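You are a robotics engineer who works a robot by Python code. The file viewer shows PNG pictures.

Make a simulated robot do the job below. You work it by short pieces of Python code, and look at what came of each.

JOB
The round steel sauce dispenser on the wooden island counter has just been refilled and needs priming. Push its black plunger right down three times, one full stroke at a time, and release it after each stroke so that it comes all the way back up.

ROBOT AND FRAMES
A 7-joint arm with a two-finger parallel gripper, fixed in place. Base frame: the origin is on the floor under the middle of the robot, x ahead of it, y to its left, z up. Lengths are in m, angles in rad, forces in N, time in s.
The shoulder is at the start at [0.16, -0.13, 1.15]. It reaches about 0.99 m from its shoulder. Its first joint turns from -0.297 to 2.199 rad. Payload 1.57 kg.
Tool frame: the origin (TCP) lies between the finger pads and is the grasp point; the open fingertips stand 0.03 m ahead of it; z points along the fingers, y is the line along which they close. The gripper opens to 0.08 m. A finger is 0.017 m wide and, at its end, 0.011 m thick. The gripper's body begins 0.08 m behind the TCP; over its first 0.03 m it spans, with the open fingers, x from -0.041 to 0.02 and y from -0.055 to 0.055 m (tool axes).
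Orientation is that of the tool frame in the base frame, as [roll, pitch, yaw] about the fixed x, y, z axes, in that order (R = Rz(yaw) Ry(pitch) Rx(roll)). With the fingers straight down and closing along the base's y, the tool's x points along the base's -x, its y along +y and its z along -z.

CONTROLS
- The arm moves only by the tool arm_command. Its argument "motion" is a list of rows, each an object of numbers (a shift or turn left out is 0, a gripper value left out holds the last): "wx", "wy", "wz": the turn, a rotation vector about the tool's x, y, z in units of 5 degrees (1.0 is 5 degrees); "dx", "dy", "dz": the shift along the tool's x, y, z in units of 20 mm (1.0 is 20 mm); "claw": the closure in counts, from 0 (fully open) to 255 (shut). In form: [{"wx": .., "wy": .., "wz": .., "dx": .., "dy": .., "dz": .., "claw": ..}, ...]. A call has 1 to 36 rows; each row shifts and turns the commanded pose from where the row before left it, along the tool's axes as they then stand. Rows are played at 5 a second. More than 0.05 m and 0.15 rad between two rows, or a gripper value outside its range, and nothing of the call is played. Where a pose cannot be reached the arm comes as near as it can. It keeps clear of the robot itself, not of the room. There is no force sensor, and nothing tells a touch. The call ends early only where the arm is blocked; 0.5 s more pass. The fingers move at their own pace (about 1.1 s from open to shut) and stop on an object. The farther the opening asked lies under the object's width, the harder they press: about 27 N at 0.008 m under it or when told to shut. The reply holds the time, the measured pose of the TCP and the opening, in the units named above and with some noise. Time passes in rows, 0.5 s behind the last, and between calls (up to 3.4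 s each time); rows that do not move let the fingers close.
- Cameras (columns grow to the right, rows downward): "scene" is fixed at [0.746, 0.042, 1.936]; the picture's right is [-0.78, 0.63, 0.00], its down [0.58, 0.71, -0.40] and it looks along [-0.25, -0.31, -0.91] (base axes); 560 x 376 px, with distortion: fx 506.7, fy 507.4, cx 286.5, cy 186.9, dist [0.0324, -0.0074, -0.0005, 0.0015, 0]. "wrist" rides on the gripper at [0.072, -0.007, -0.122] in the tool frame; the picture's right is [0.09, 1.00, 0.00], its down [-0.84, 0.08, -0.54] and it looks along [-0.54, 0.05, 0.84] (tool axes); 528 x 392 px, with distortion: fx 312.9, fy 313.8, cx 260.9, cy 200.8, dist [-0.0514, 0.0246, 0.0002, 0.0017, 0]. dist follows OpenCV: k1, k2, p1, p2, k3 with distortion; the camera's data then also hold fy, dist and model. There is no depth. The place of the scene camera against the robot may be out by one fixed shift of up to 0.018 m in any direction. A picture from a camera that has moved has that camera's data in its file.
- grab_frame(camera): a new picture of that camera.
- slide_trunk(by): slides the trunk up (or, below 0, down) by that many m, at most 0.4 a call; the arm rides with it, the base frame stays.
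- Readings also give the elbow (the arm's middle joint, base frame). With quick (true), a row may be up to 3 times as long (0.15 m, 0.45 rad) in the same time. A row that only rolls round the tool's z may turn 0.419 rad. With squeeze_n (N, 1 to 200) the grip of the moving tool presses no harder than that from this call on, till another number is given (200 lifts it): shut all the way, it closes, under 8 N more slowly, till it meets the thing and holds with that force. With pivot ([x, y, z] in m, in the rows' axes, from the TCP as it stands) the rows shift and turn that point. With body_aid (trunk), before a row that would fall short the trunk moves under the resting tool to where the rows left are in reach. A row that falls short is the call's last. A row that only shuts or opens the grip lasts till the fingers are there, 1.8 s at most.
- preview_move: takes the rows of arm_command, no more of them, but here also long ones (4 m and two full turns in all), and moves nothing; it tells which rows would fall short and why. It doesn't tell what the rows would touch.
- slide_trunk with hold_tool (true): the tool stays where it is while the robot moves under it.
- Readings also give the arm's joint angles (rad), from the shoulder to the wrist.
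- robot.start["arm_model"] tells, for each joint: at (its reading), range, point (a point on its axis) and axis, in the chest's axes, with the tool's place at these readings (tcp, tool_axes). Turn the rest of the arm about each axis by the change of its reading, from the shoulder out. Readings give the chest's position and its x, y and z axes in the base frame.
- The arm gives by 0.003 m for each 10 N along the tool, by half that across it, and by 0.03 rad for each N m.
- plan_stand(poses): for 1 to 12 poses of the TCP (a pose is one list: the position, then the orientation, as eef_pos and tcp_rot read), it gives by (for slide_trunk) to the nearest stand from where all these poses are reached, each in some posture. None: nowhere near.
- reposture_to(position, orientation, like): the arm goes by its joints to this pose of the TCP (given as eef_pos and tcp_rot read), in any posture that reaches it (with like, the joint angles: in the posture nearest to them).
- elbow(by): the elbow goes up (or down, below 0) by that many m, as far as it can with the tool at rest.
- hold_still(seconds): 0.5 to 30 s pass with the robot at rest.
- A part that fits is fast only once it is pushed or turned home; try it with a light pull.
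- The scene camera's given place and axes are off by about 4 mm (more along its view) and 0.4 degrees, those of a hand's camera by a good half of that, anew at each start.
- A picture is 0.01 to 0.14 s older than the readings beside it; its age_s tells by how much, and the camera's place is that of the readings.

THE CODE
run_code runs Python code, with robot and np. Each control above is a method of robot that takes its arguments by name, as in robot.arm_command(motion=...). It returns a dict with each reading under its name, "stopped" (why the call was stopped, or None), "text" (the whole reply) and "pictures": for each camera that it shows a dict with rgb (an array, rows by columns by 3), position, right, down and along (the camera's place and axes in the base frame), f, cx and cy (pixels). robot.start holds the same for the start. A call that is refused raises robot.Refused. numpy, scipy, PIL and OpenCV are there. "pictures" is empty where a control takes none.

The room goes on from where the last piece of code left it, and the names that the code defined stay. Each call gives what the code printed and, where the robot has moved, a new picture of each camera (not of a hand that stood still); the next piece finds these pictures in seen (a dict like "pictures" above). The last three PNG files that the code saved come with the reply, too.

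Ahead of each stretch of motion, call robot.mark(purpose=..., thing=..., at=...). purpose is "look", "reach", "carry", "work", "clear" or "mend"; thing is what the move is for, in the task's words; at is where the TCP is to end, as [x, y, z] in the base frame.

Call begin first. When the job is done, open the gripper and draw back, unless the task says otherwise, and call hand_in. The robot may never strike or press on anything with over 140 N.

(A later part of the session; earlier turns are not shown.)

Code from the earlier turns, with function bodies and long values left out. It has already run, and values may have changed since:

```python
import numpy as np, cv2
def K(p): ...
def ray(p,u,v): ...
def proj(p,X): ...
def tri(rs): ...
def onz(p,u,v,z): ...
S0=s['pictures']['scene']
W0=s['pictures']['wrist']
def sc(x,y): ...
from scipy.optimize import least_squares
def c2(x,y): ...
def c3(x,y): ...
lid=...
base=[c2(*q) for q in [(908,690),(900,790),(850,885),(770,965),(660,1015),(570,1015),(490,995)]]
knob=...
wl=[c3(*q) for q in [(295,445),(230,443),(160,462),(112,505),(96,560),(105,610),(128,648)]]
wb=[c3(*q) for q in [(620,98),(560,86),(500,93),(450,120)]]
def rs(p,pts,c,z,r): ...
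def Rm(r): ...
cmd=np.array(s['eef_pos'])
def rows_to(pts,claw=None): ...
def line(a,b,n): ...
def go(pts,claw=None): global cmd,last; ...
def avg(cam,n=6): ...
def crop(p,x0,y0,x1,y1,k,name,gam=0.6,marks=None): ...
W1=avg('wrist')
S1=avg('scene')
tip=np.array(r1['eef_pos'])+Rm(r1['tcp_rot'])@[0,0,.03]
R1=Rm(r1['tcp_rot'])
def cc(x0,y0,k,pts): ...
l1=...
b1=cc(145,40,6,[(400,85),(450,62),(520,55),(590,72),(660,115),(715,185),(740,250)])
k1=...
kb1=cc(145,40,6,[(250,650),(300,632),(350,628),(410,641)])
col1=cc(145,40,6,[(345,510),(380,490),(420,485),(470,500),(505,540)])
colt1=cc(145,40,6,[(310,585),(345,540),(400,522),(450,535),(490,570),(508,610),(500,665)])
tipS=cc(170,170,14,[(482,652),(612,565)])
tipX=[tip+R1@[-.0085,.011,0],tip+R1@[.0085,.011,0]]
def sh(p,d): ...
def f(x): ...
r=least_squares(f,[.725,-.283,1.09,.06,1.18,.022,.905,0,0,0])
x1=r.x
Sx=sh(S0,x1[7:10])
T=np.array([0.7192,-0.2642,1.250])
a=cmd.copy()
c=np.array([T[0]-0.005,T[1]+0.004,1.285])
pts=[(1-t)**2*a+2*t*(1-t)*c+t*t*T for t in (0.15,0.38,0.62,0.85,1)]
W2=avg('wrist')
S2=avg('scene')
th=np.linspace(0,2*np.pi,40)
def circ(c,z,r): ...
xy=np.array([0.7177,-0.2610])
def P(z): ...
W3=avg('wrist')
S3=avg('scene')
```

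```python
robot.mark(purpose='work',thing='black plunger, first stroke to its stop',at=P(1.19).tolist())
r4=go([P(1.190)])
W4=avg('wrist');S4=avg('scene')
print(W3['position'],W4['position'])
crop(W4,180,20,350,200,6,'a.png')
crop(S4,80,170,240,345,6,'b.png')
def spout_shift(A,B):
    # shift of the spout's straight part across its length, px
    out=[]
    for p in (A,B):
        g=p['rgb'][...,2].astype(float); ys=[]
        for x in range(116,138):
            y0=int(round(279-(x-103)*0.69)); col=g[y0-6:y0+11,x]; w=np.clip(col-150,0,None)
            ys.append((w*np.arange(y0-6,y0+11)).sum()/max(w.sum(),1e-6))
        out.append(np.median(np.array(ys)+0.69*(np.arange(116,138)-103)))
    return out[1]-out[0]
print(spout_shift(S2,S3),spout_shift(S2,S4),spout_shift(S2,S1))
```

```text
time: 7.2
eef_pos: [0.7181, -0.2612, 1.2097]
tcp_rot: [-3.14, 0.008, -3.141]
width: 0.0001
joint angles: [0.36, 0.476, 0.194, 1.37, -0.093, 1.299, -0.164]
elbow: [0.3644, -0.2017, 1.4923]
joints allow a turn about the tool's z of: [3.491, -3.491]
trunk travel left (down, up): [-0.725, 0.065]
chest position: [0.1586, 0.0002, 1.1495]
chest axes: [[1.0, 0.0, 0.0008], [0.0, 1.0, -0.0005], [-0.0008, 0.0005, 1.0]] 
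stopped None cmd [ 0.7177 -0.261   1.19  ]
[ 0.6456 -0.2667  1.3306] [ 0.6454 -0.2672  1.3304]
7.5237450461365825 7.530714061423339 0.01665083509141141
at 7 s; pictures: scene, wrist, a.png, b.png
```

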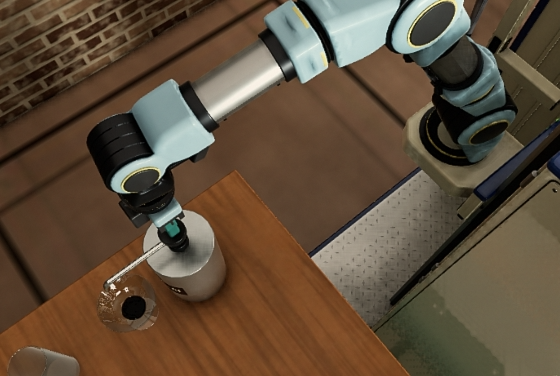

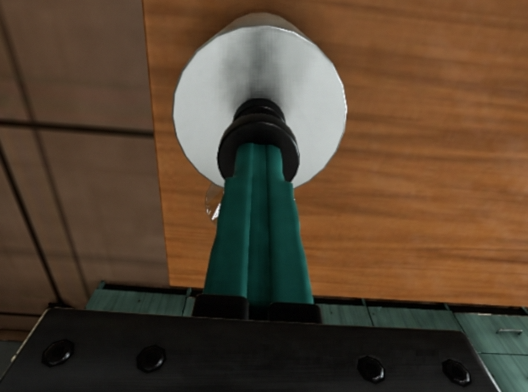

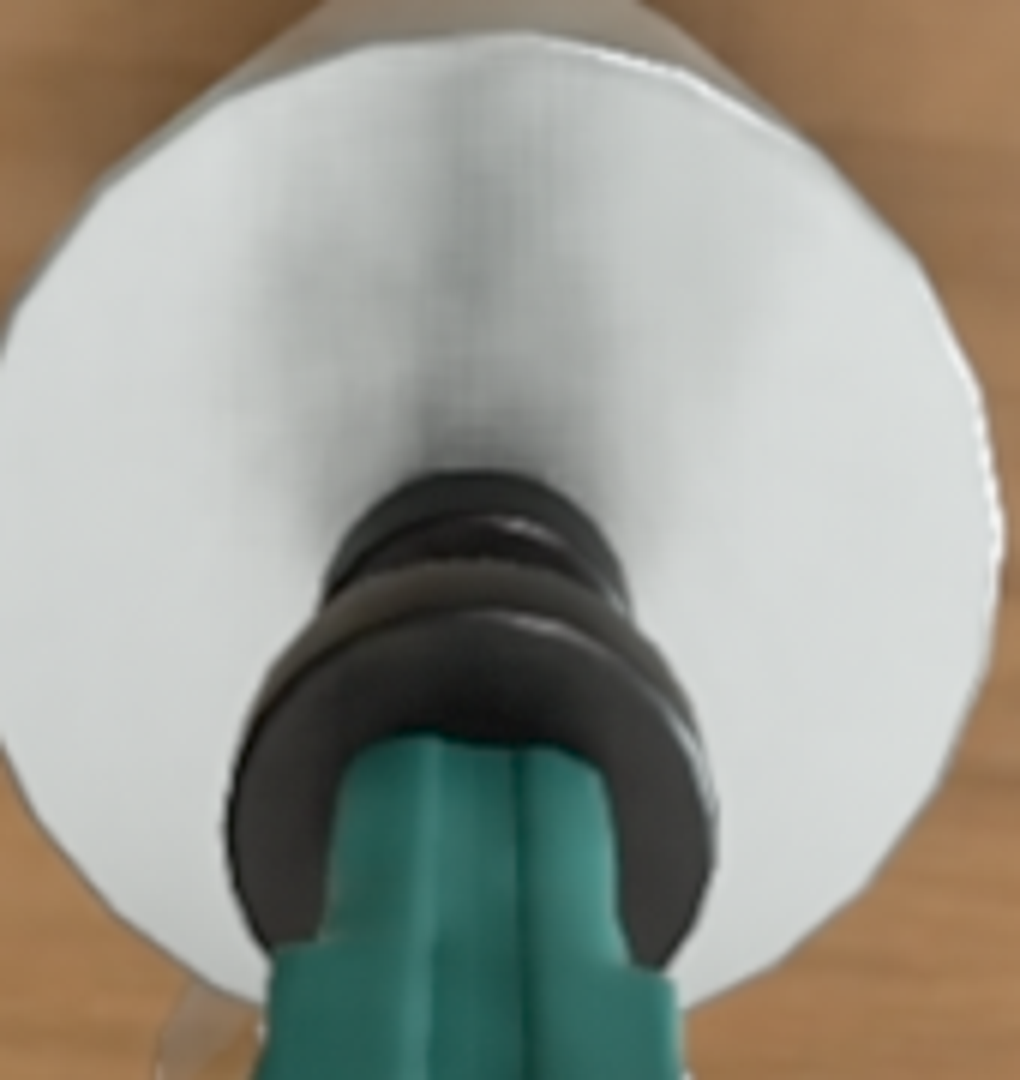

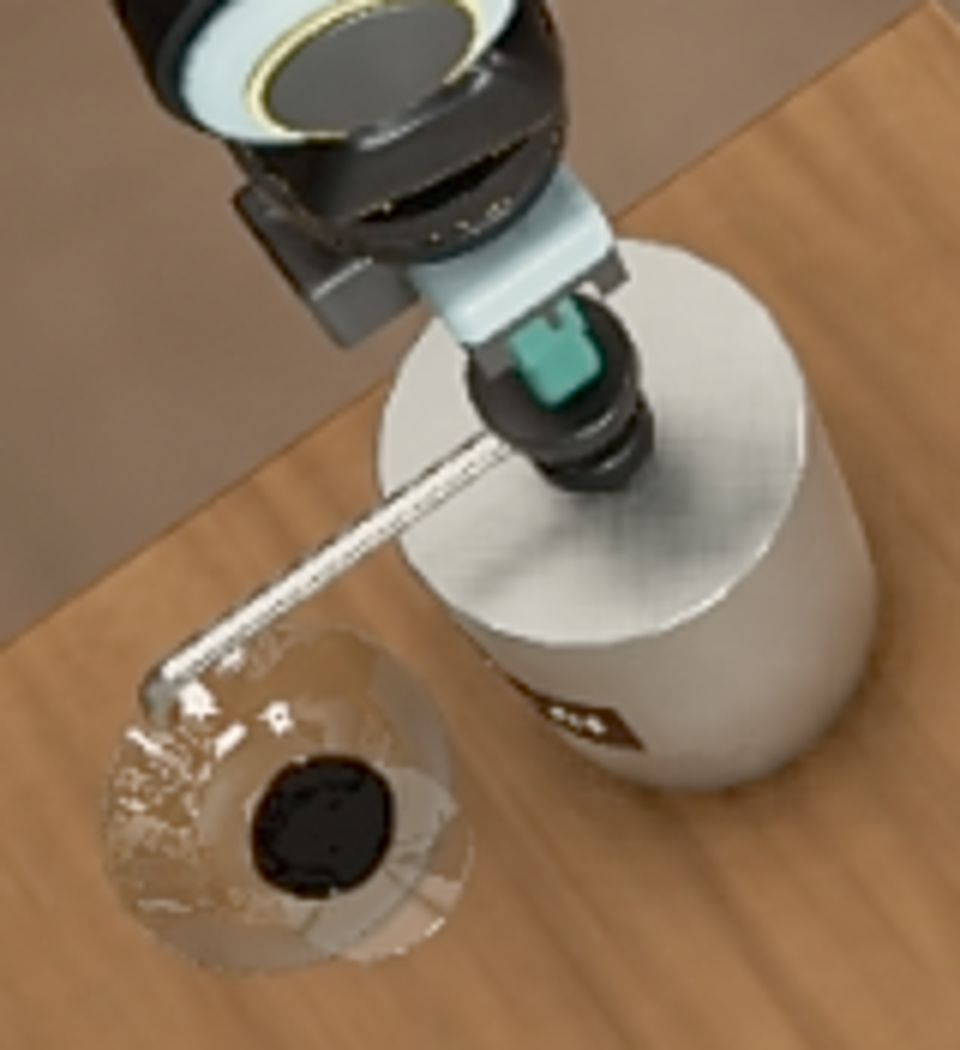

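```python
robot.mark(purpose='work',thing='black plunger, release after first stroke',at=P(1.246).tolist())
r5=go([P(z) for z in (1.203,1.218,1.233,1.246)])
Sa=robot.grab_frame(camera='scene')['pictures']['scene']
W5=avg('wrist');S5=avg('scene')
print(spout_shift(S2,Sa),spout_shift(S2,S5))
q=proj(Sx,[[.81,-.2636,1.18],[.81,-.2636,1.155]]);print('px per 25 mm',(q[1,1]-q[0,1])+.69*(q[1,0]-q[0,0]))
crop(S5,80,170,240,345,6,'b.png')
```

```text
time: 8.4
eef_pos: [0.7179, -0.2617, 1.2457]
tcp_rot: [3.14, -0.002, -3.141]
width: 0.0001
joint angles: [0.358, 0.466, 0.195, 1.276, -0.087, 1.41, -0.169]
elbow: [0.3656, -0.1955, 1.4906]
joints allow a turn about the tool's z of: [3.491, -3.491]
trunk travel left (down, up): [-0.725, 0.065]
chest position: [0.1599, -0.001, 1.149]
chest axes: [[1.0, 0.0, -0.0006], [0.0, 1.0, 0.0], [0.0006, 0.0, 1.0]] 
stopped None cmd [ 0.7177 -0.261   1.246 ]
-0.01508145425151497 0.011232071344807082
px per 25 mm 7.4290293592104
at 8 s; pictures: scene, wrist, b.png
```

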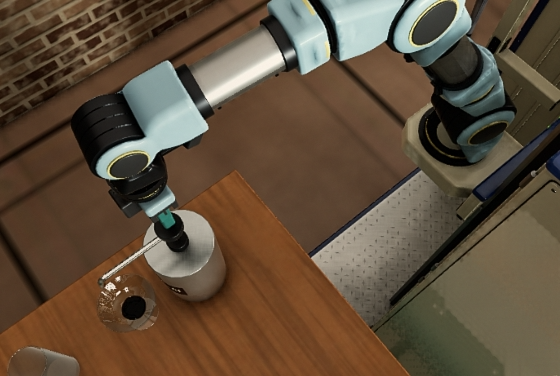

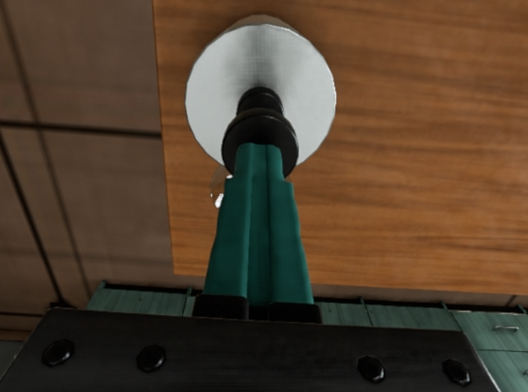

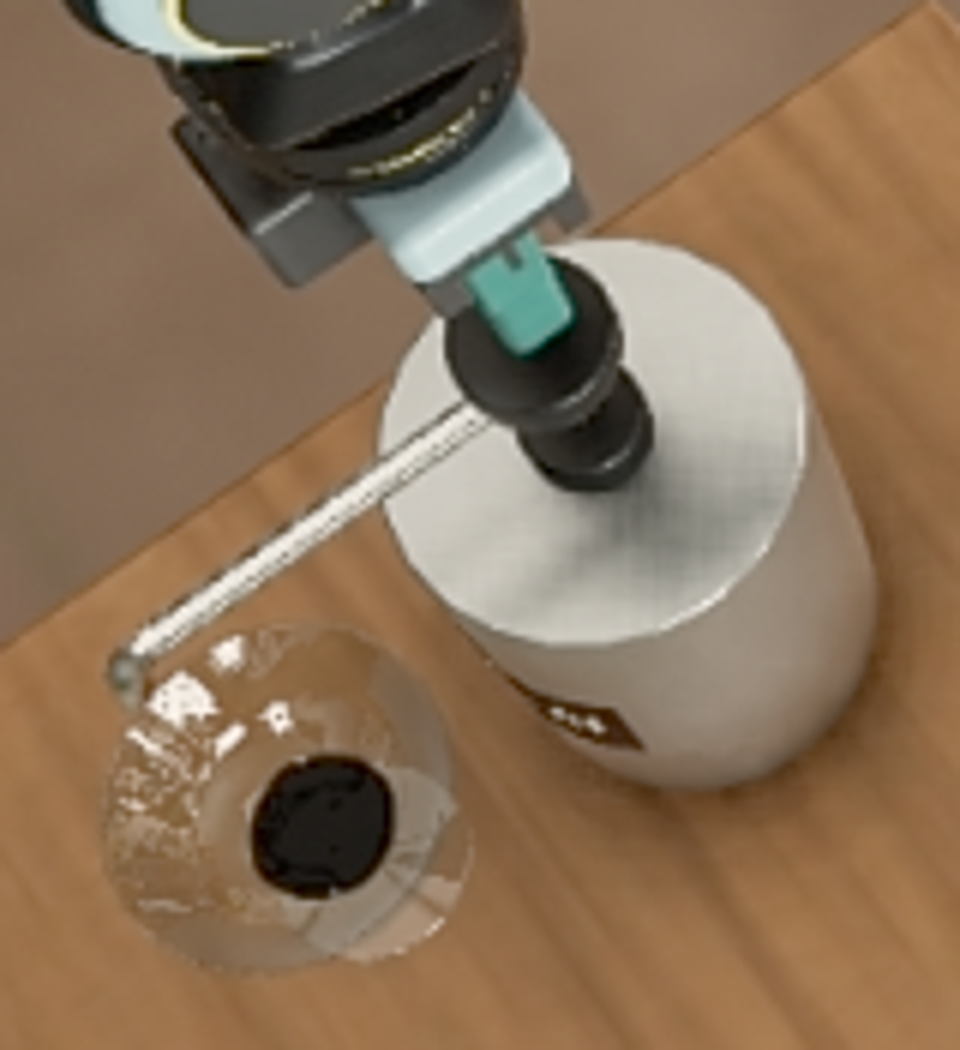

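```python
robot.mark(purpose='work',thing='black plunger, second stroke down',at=P(1.21).tolist())
r6=go([P(z) for z in (1.237,1.228,1.218,1.209,1.201,1.195)])
S6=avg('scene',2); d=spout_shift(S2,S6); print('down',d)
crop(S6,80,170,240,345,6,'a.png')
if d>7.35:
    robot.mark(purpose='work',thing='black plunger, release after second stroke',at=P(1.246).tolist())
    r7=go([P(z) for z in (1.206,1.220,1.234,1.246)])
    S7=avg('scene',2); print('up',spout_shift(S2,S7))
    crop(S7,80,170,240,345,6,'b.png')
```

```text
time: 9.9
eef_pos: [0.7174, -0.262, 1.2111]
tcp_rot: [-3.137, 0.006, -3.139]
width: 0.0001
joint angles: [0.358, 0.476, 0.192, 1.37, -0.094, 1.299, -0.162]
elbow: [0.3676, -0.1981, 1.4914]
joints allow a turn about the tool's z of: [3.491, -3.491]
trunk travel left (down, up): [-0.725, 0.065]
chest position: [0.159, -0.0003, 1.1507]
chest axes: [[1.0, 0.0, 0.0005], [0.0, 1.0, -0.0004], [-0.0005, 0.0004, 1.0]] 
stopped None cmd [ 0.7177 -0.261   1.195 ]
down 7.530171853723175
time: 11.5
eef_pos: [0.7167, -0.2617, 1.2462]
tcp_rot: [3.141, -0.001, -3.139]
width: 0.0001
joint angles: [0.356, 0.464, 0.194, 1.279, -0.089, 1.405, -0.169]
elbow: [0.3628, -0.2005, 1.4941]
joints allow a turn about the tool's z of: [3.491, -3.491]
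trunk travel left (down, up): [-0.725, 0.065]
chest position: [0.1615, 0.0002, 1.1498]
chest axes: [[1.0, 0.0, -0.0006], [0.0, 1.0, 0.0], [0.0006, 0.0, 1.0]] 
stopped None cmd [ 0.7177 -0.261   1.246 ]
up 0.021366324780046853
at 11 s; pictures: scene, wrist, a.png, b.png
```

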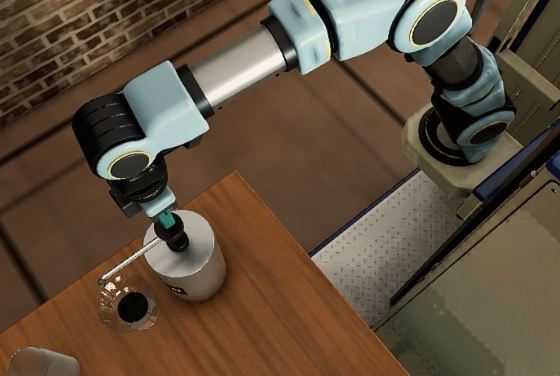

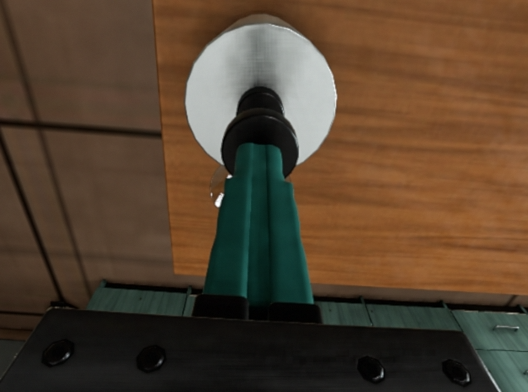

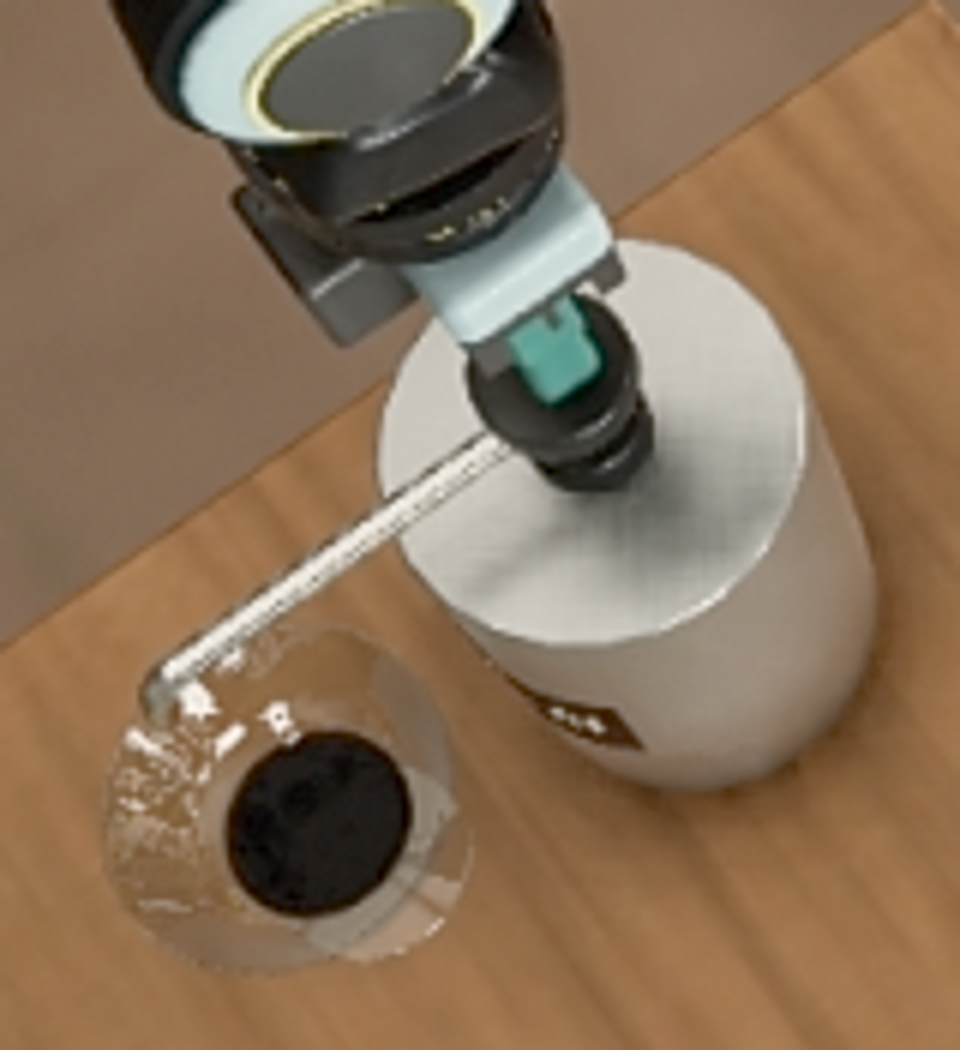

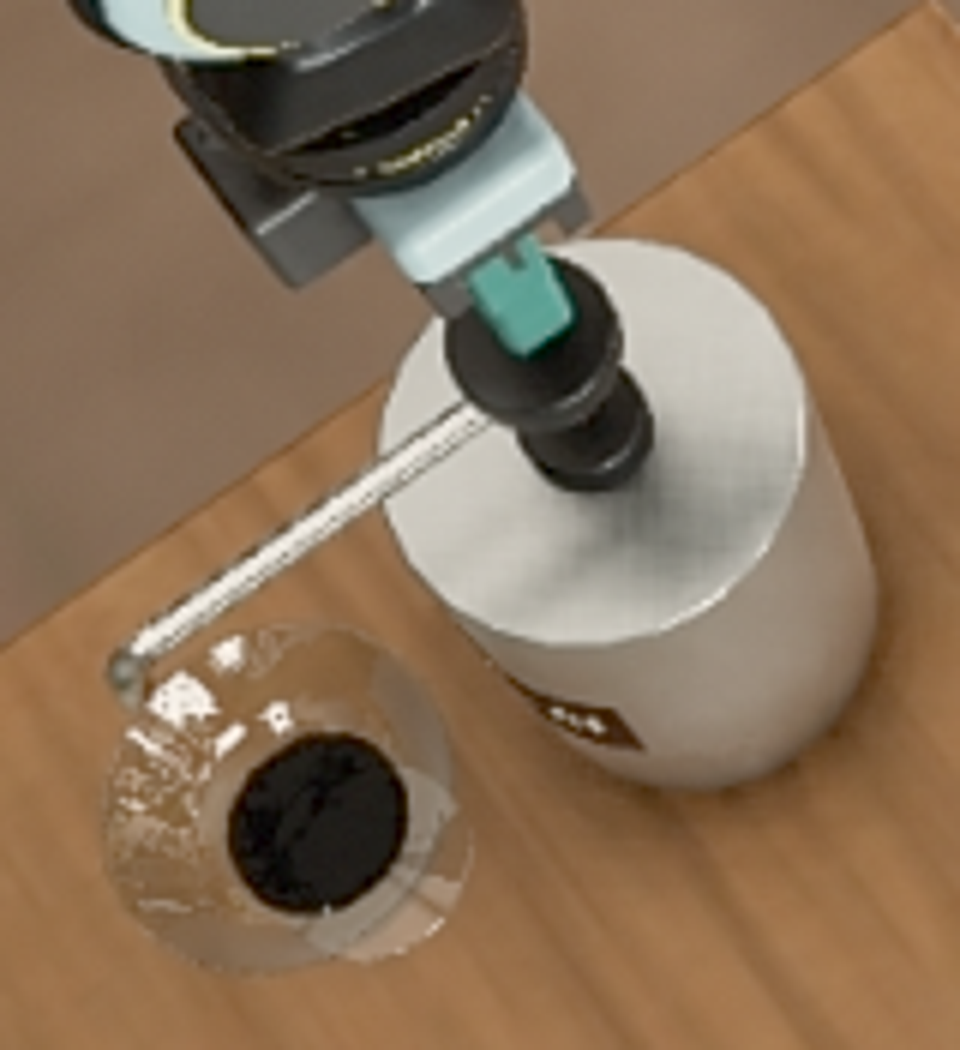

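```python
robot.mark(purpose='work',thing='black plunger, third stroke down',at=P(1.21).tolist())
r8=go([P(z) for z in (1.237,1.228,1.218,1.209,1.201,1.195)])
S8=avg('scene',2); d=spout_shift(S2,S8); print('down',d)
crop(S8,80,170,240,345,6,'a.png')
if d>7.35:
    E=np.array([0.62,-0.195,1.355])
    robot.mark(purpose='clear',thing='black plunger, release after third stroke and draw back',at=E.tolist())
    a=P(1.250);c=P(1.315)
    pts=[P(z) for z in (1.206,1.220,1.234,1.250)]+[(1-t)**2*a+2*t*(1-t)*c+t*t*E for t in (0.17,0.36,0.55,0.73,0.89,1)]
    rows=rows_to(pts)
    for r_ in rows[4:]: r_['claw']=0
    r9=robot.arm_command(motion=rows);cmd=E;print(r9['text'],r9['stopped'])
    S9=avg('scene',4); print('up',spout_shift(S2,S9))
    crop(S9,80,170,240,345,6,'b.png')
```

```text
time: 12.9
eef_pos: [0.717, -0.2617, 1.2096]
tcp_rot: [-3.137, 0.008, 3.141]
width: 0.0001
joint angles: [0.358, 0.475, 0.192, 1.372, -0.094, 1.297, -0.162]
elbow: [0.3692, -0.1968, 1.4932]
joints allow a turn about the tool's z of: [3.491, -3.491]
trunk travel left (down, up): [-0.725, 0.065]
chest position: [0.1608, 0.0005, 1.1496]
chest axes: [[1.0, 0.0, 0.0004], [0.0, 1.0, -0.0003], [-0.0004, 0.0003, 1.0]] 
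stopped None cmd [ 0.7177 -0.261   1.195 ]
down 7.528134622694381
time: 15.8
eef_pos: [0.6197, -0.1938, 1.3571]
tcp_rot: [3.141, -0.001, -3.141]
width: 0.08
joint angles: [0.325, 0.173, 0.223, 1.393, -0.038, 1.58, -0.105]
elbow: [0.2622, -0.1548, 1.5403]
joints allow a turn about the tool's z of: [3.142, -2.967]
trunk travel left (down, up): [-0.725, 0.065]
chest position: [0.1607, -0.0001, 1.1495]
chest axes: [[1.0, 0.0, -0.0004], [0.0, 1.0, -0.0001], [0.0004, 0.0001, 1.0]] None
up 0.0060871219977229885
at 16 s; pictures: scene, wrist, a.png, b.png
```

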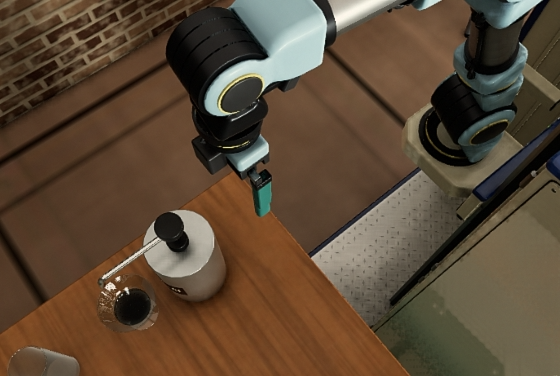

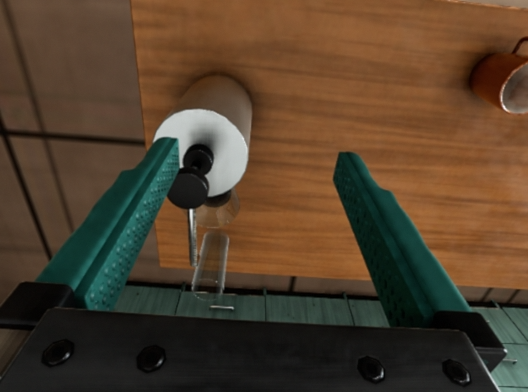

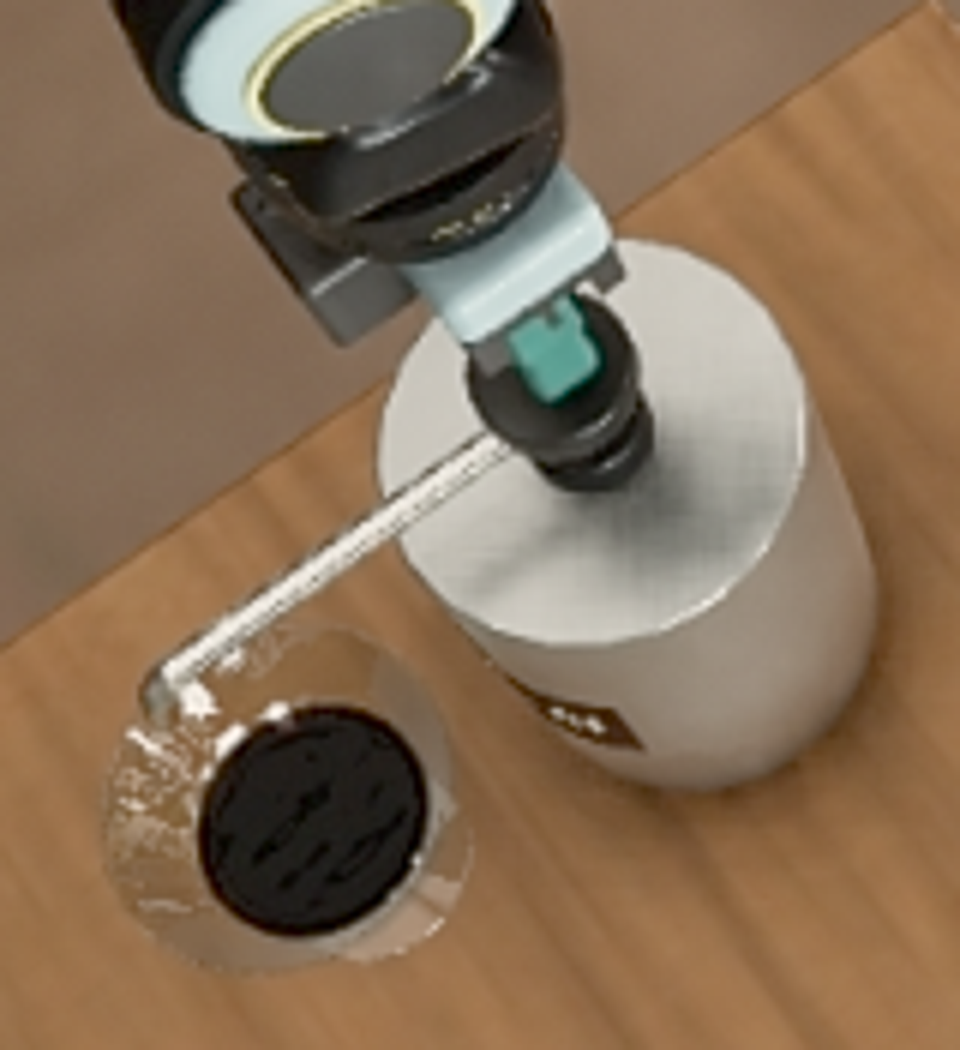

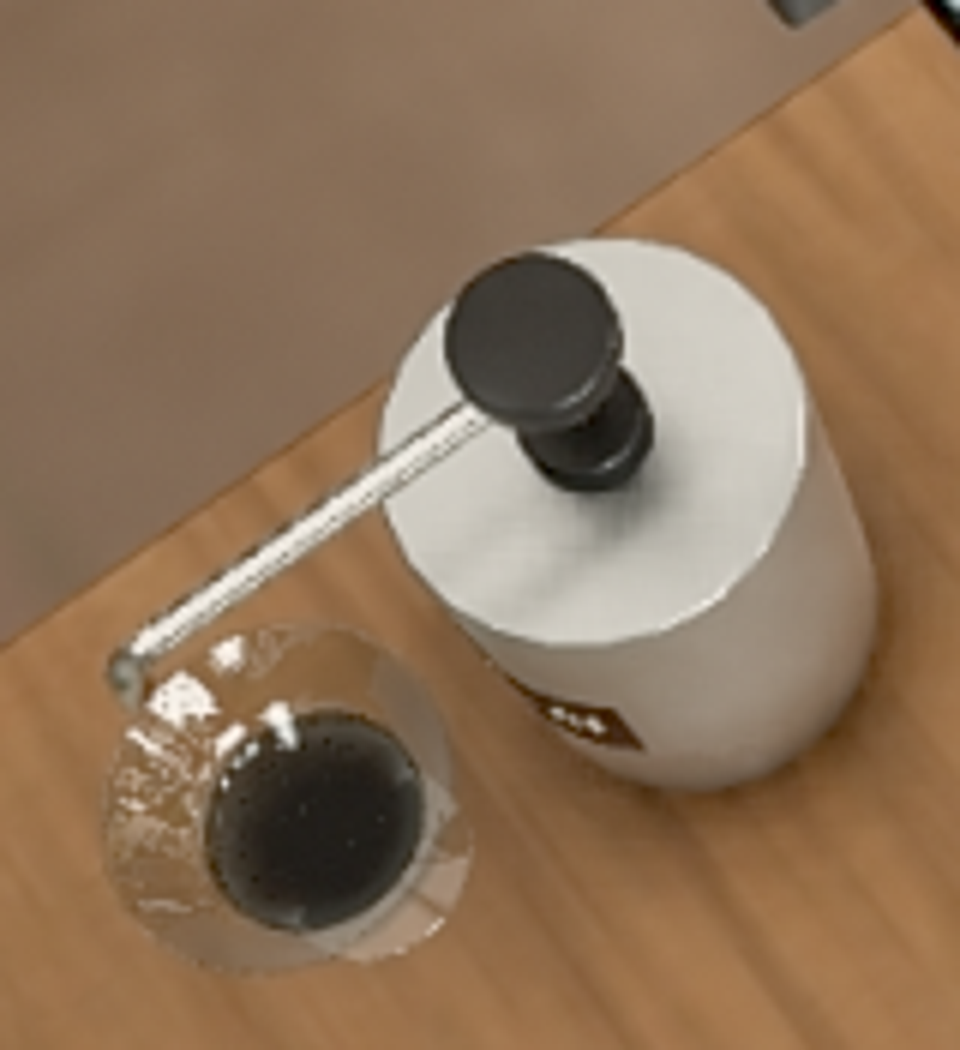

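Request:
hand_in()

```text
Handed in.
```

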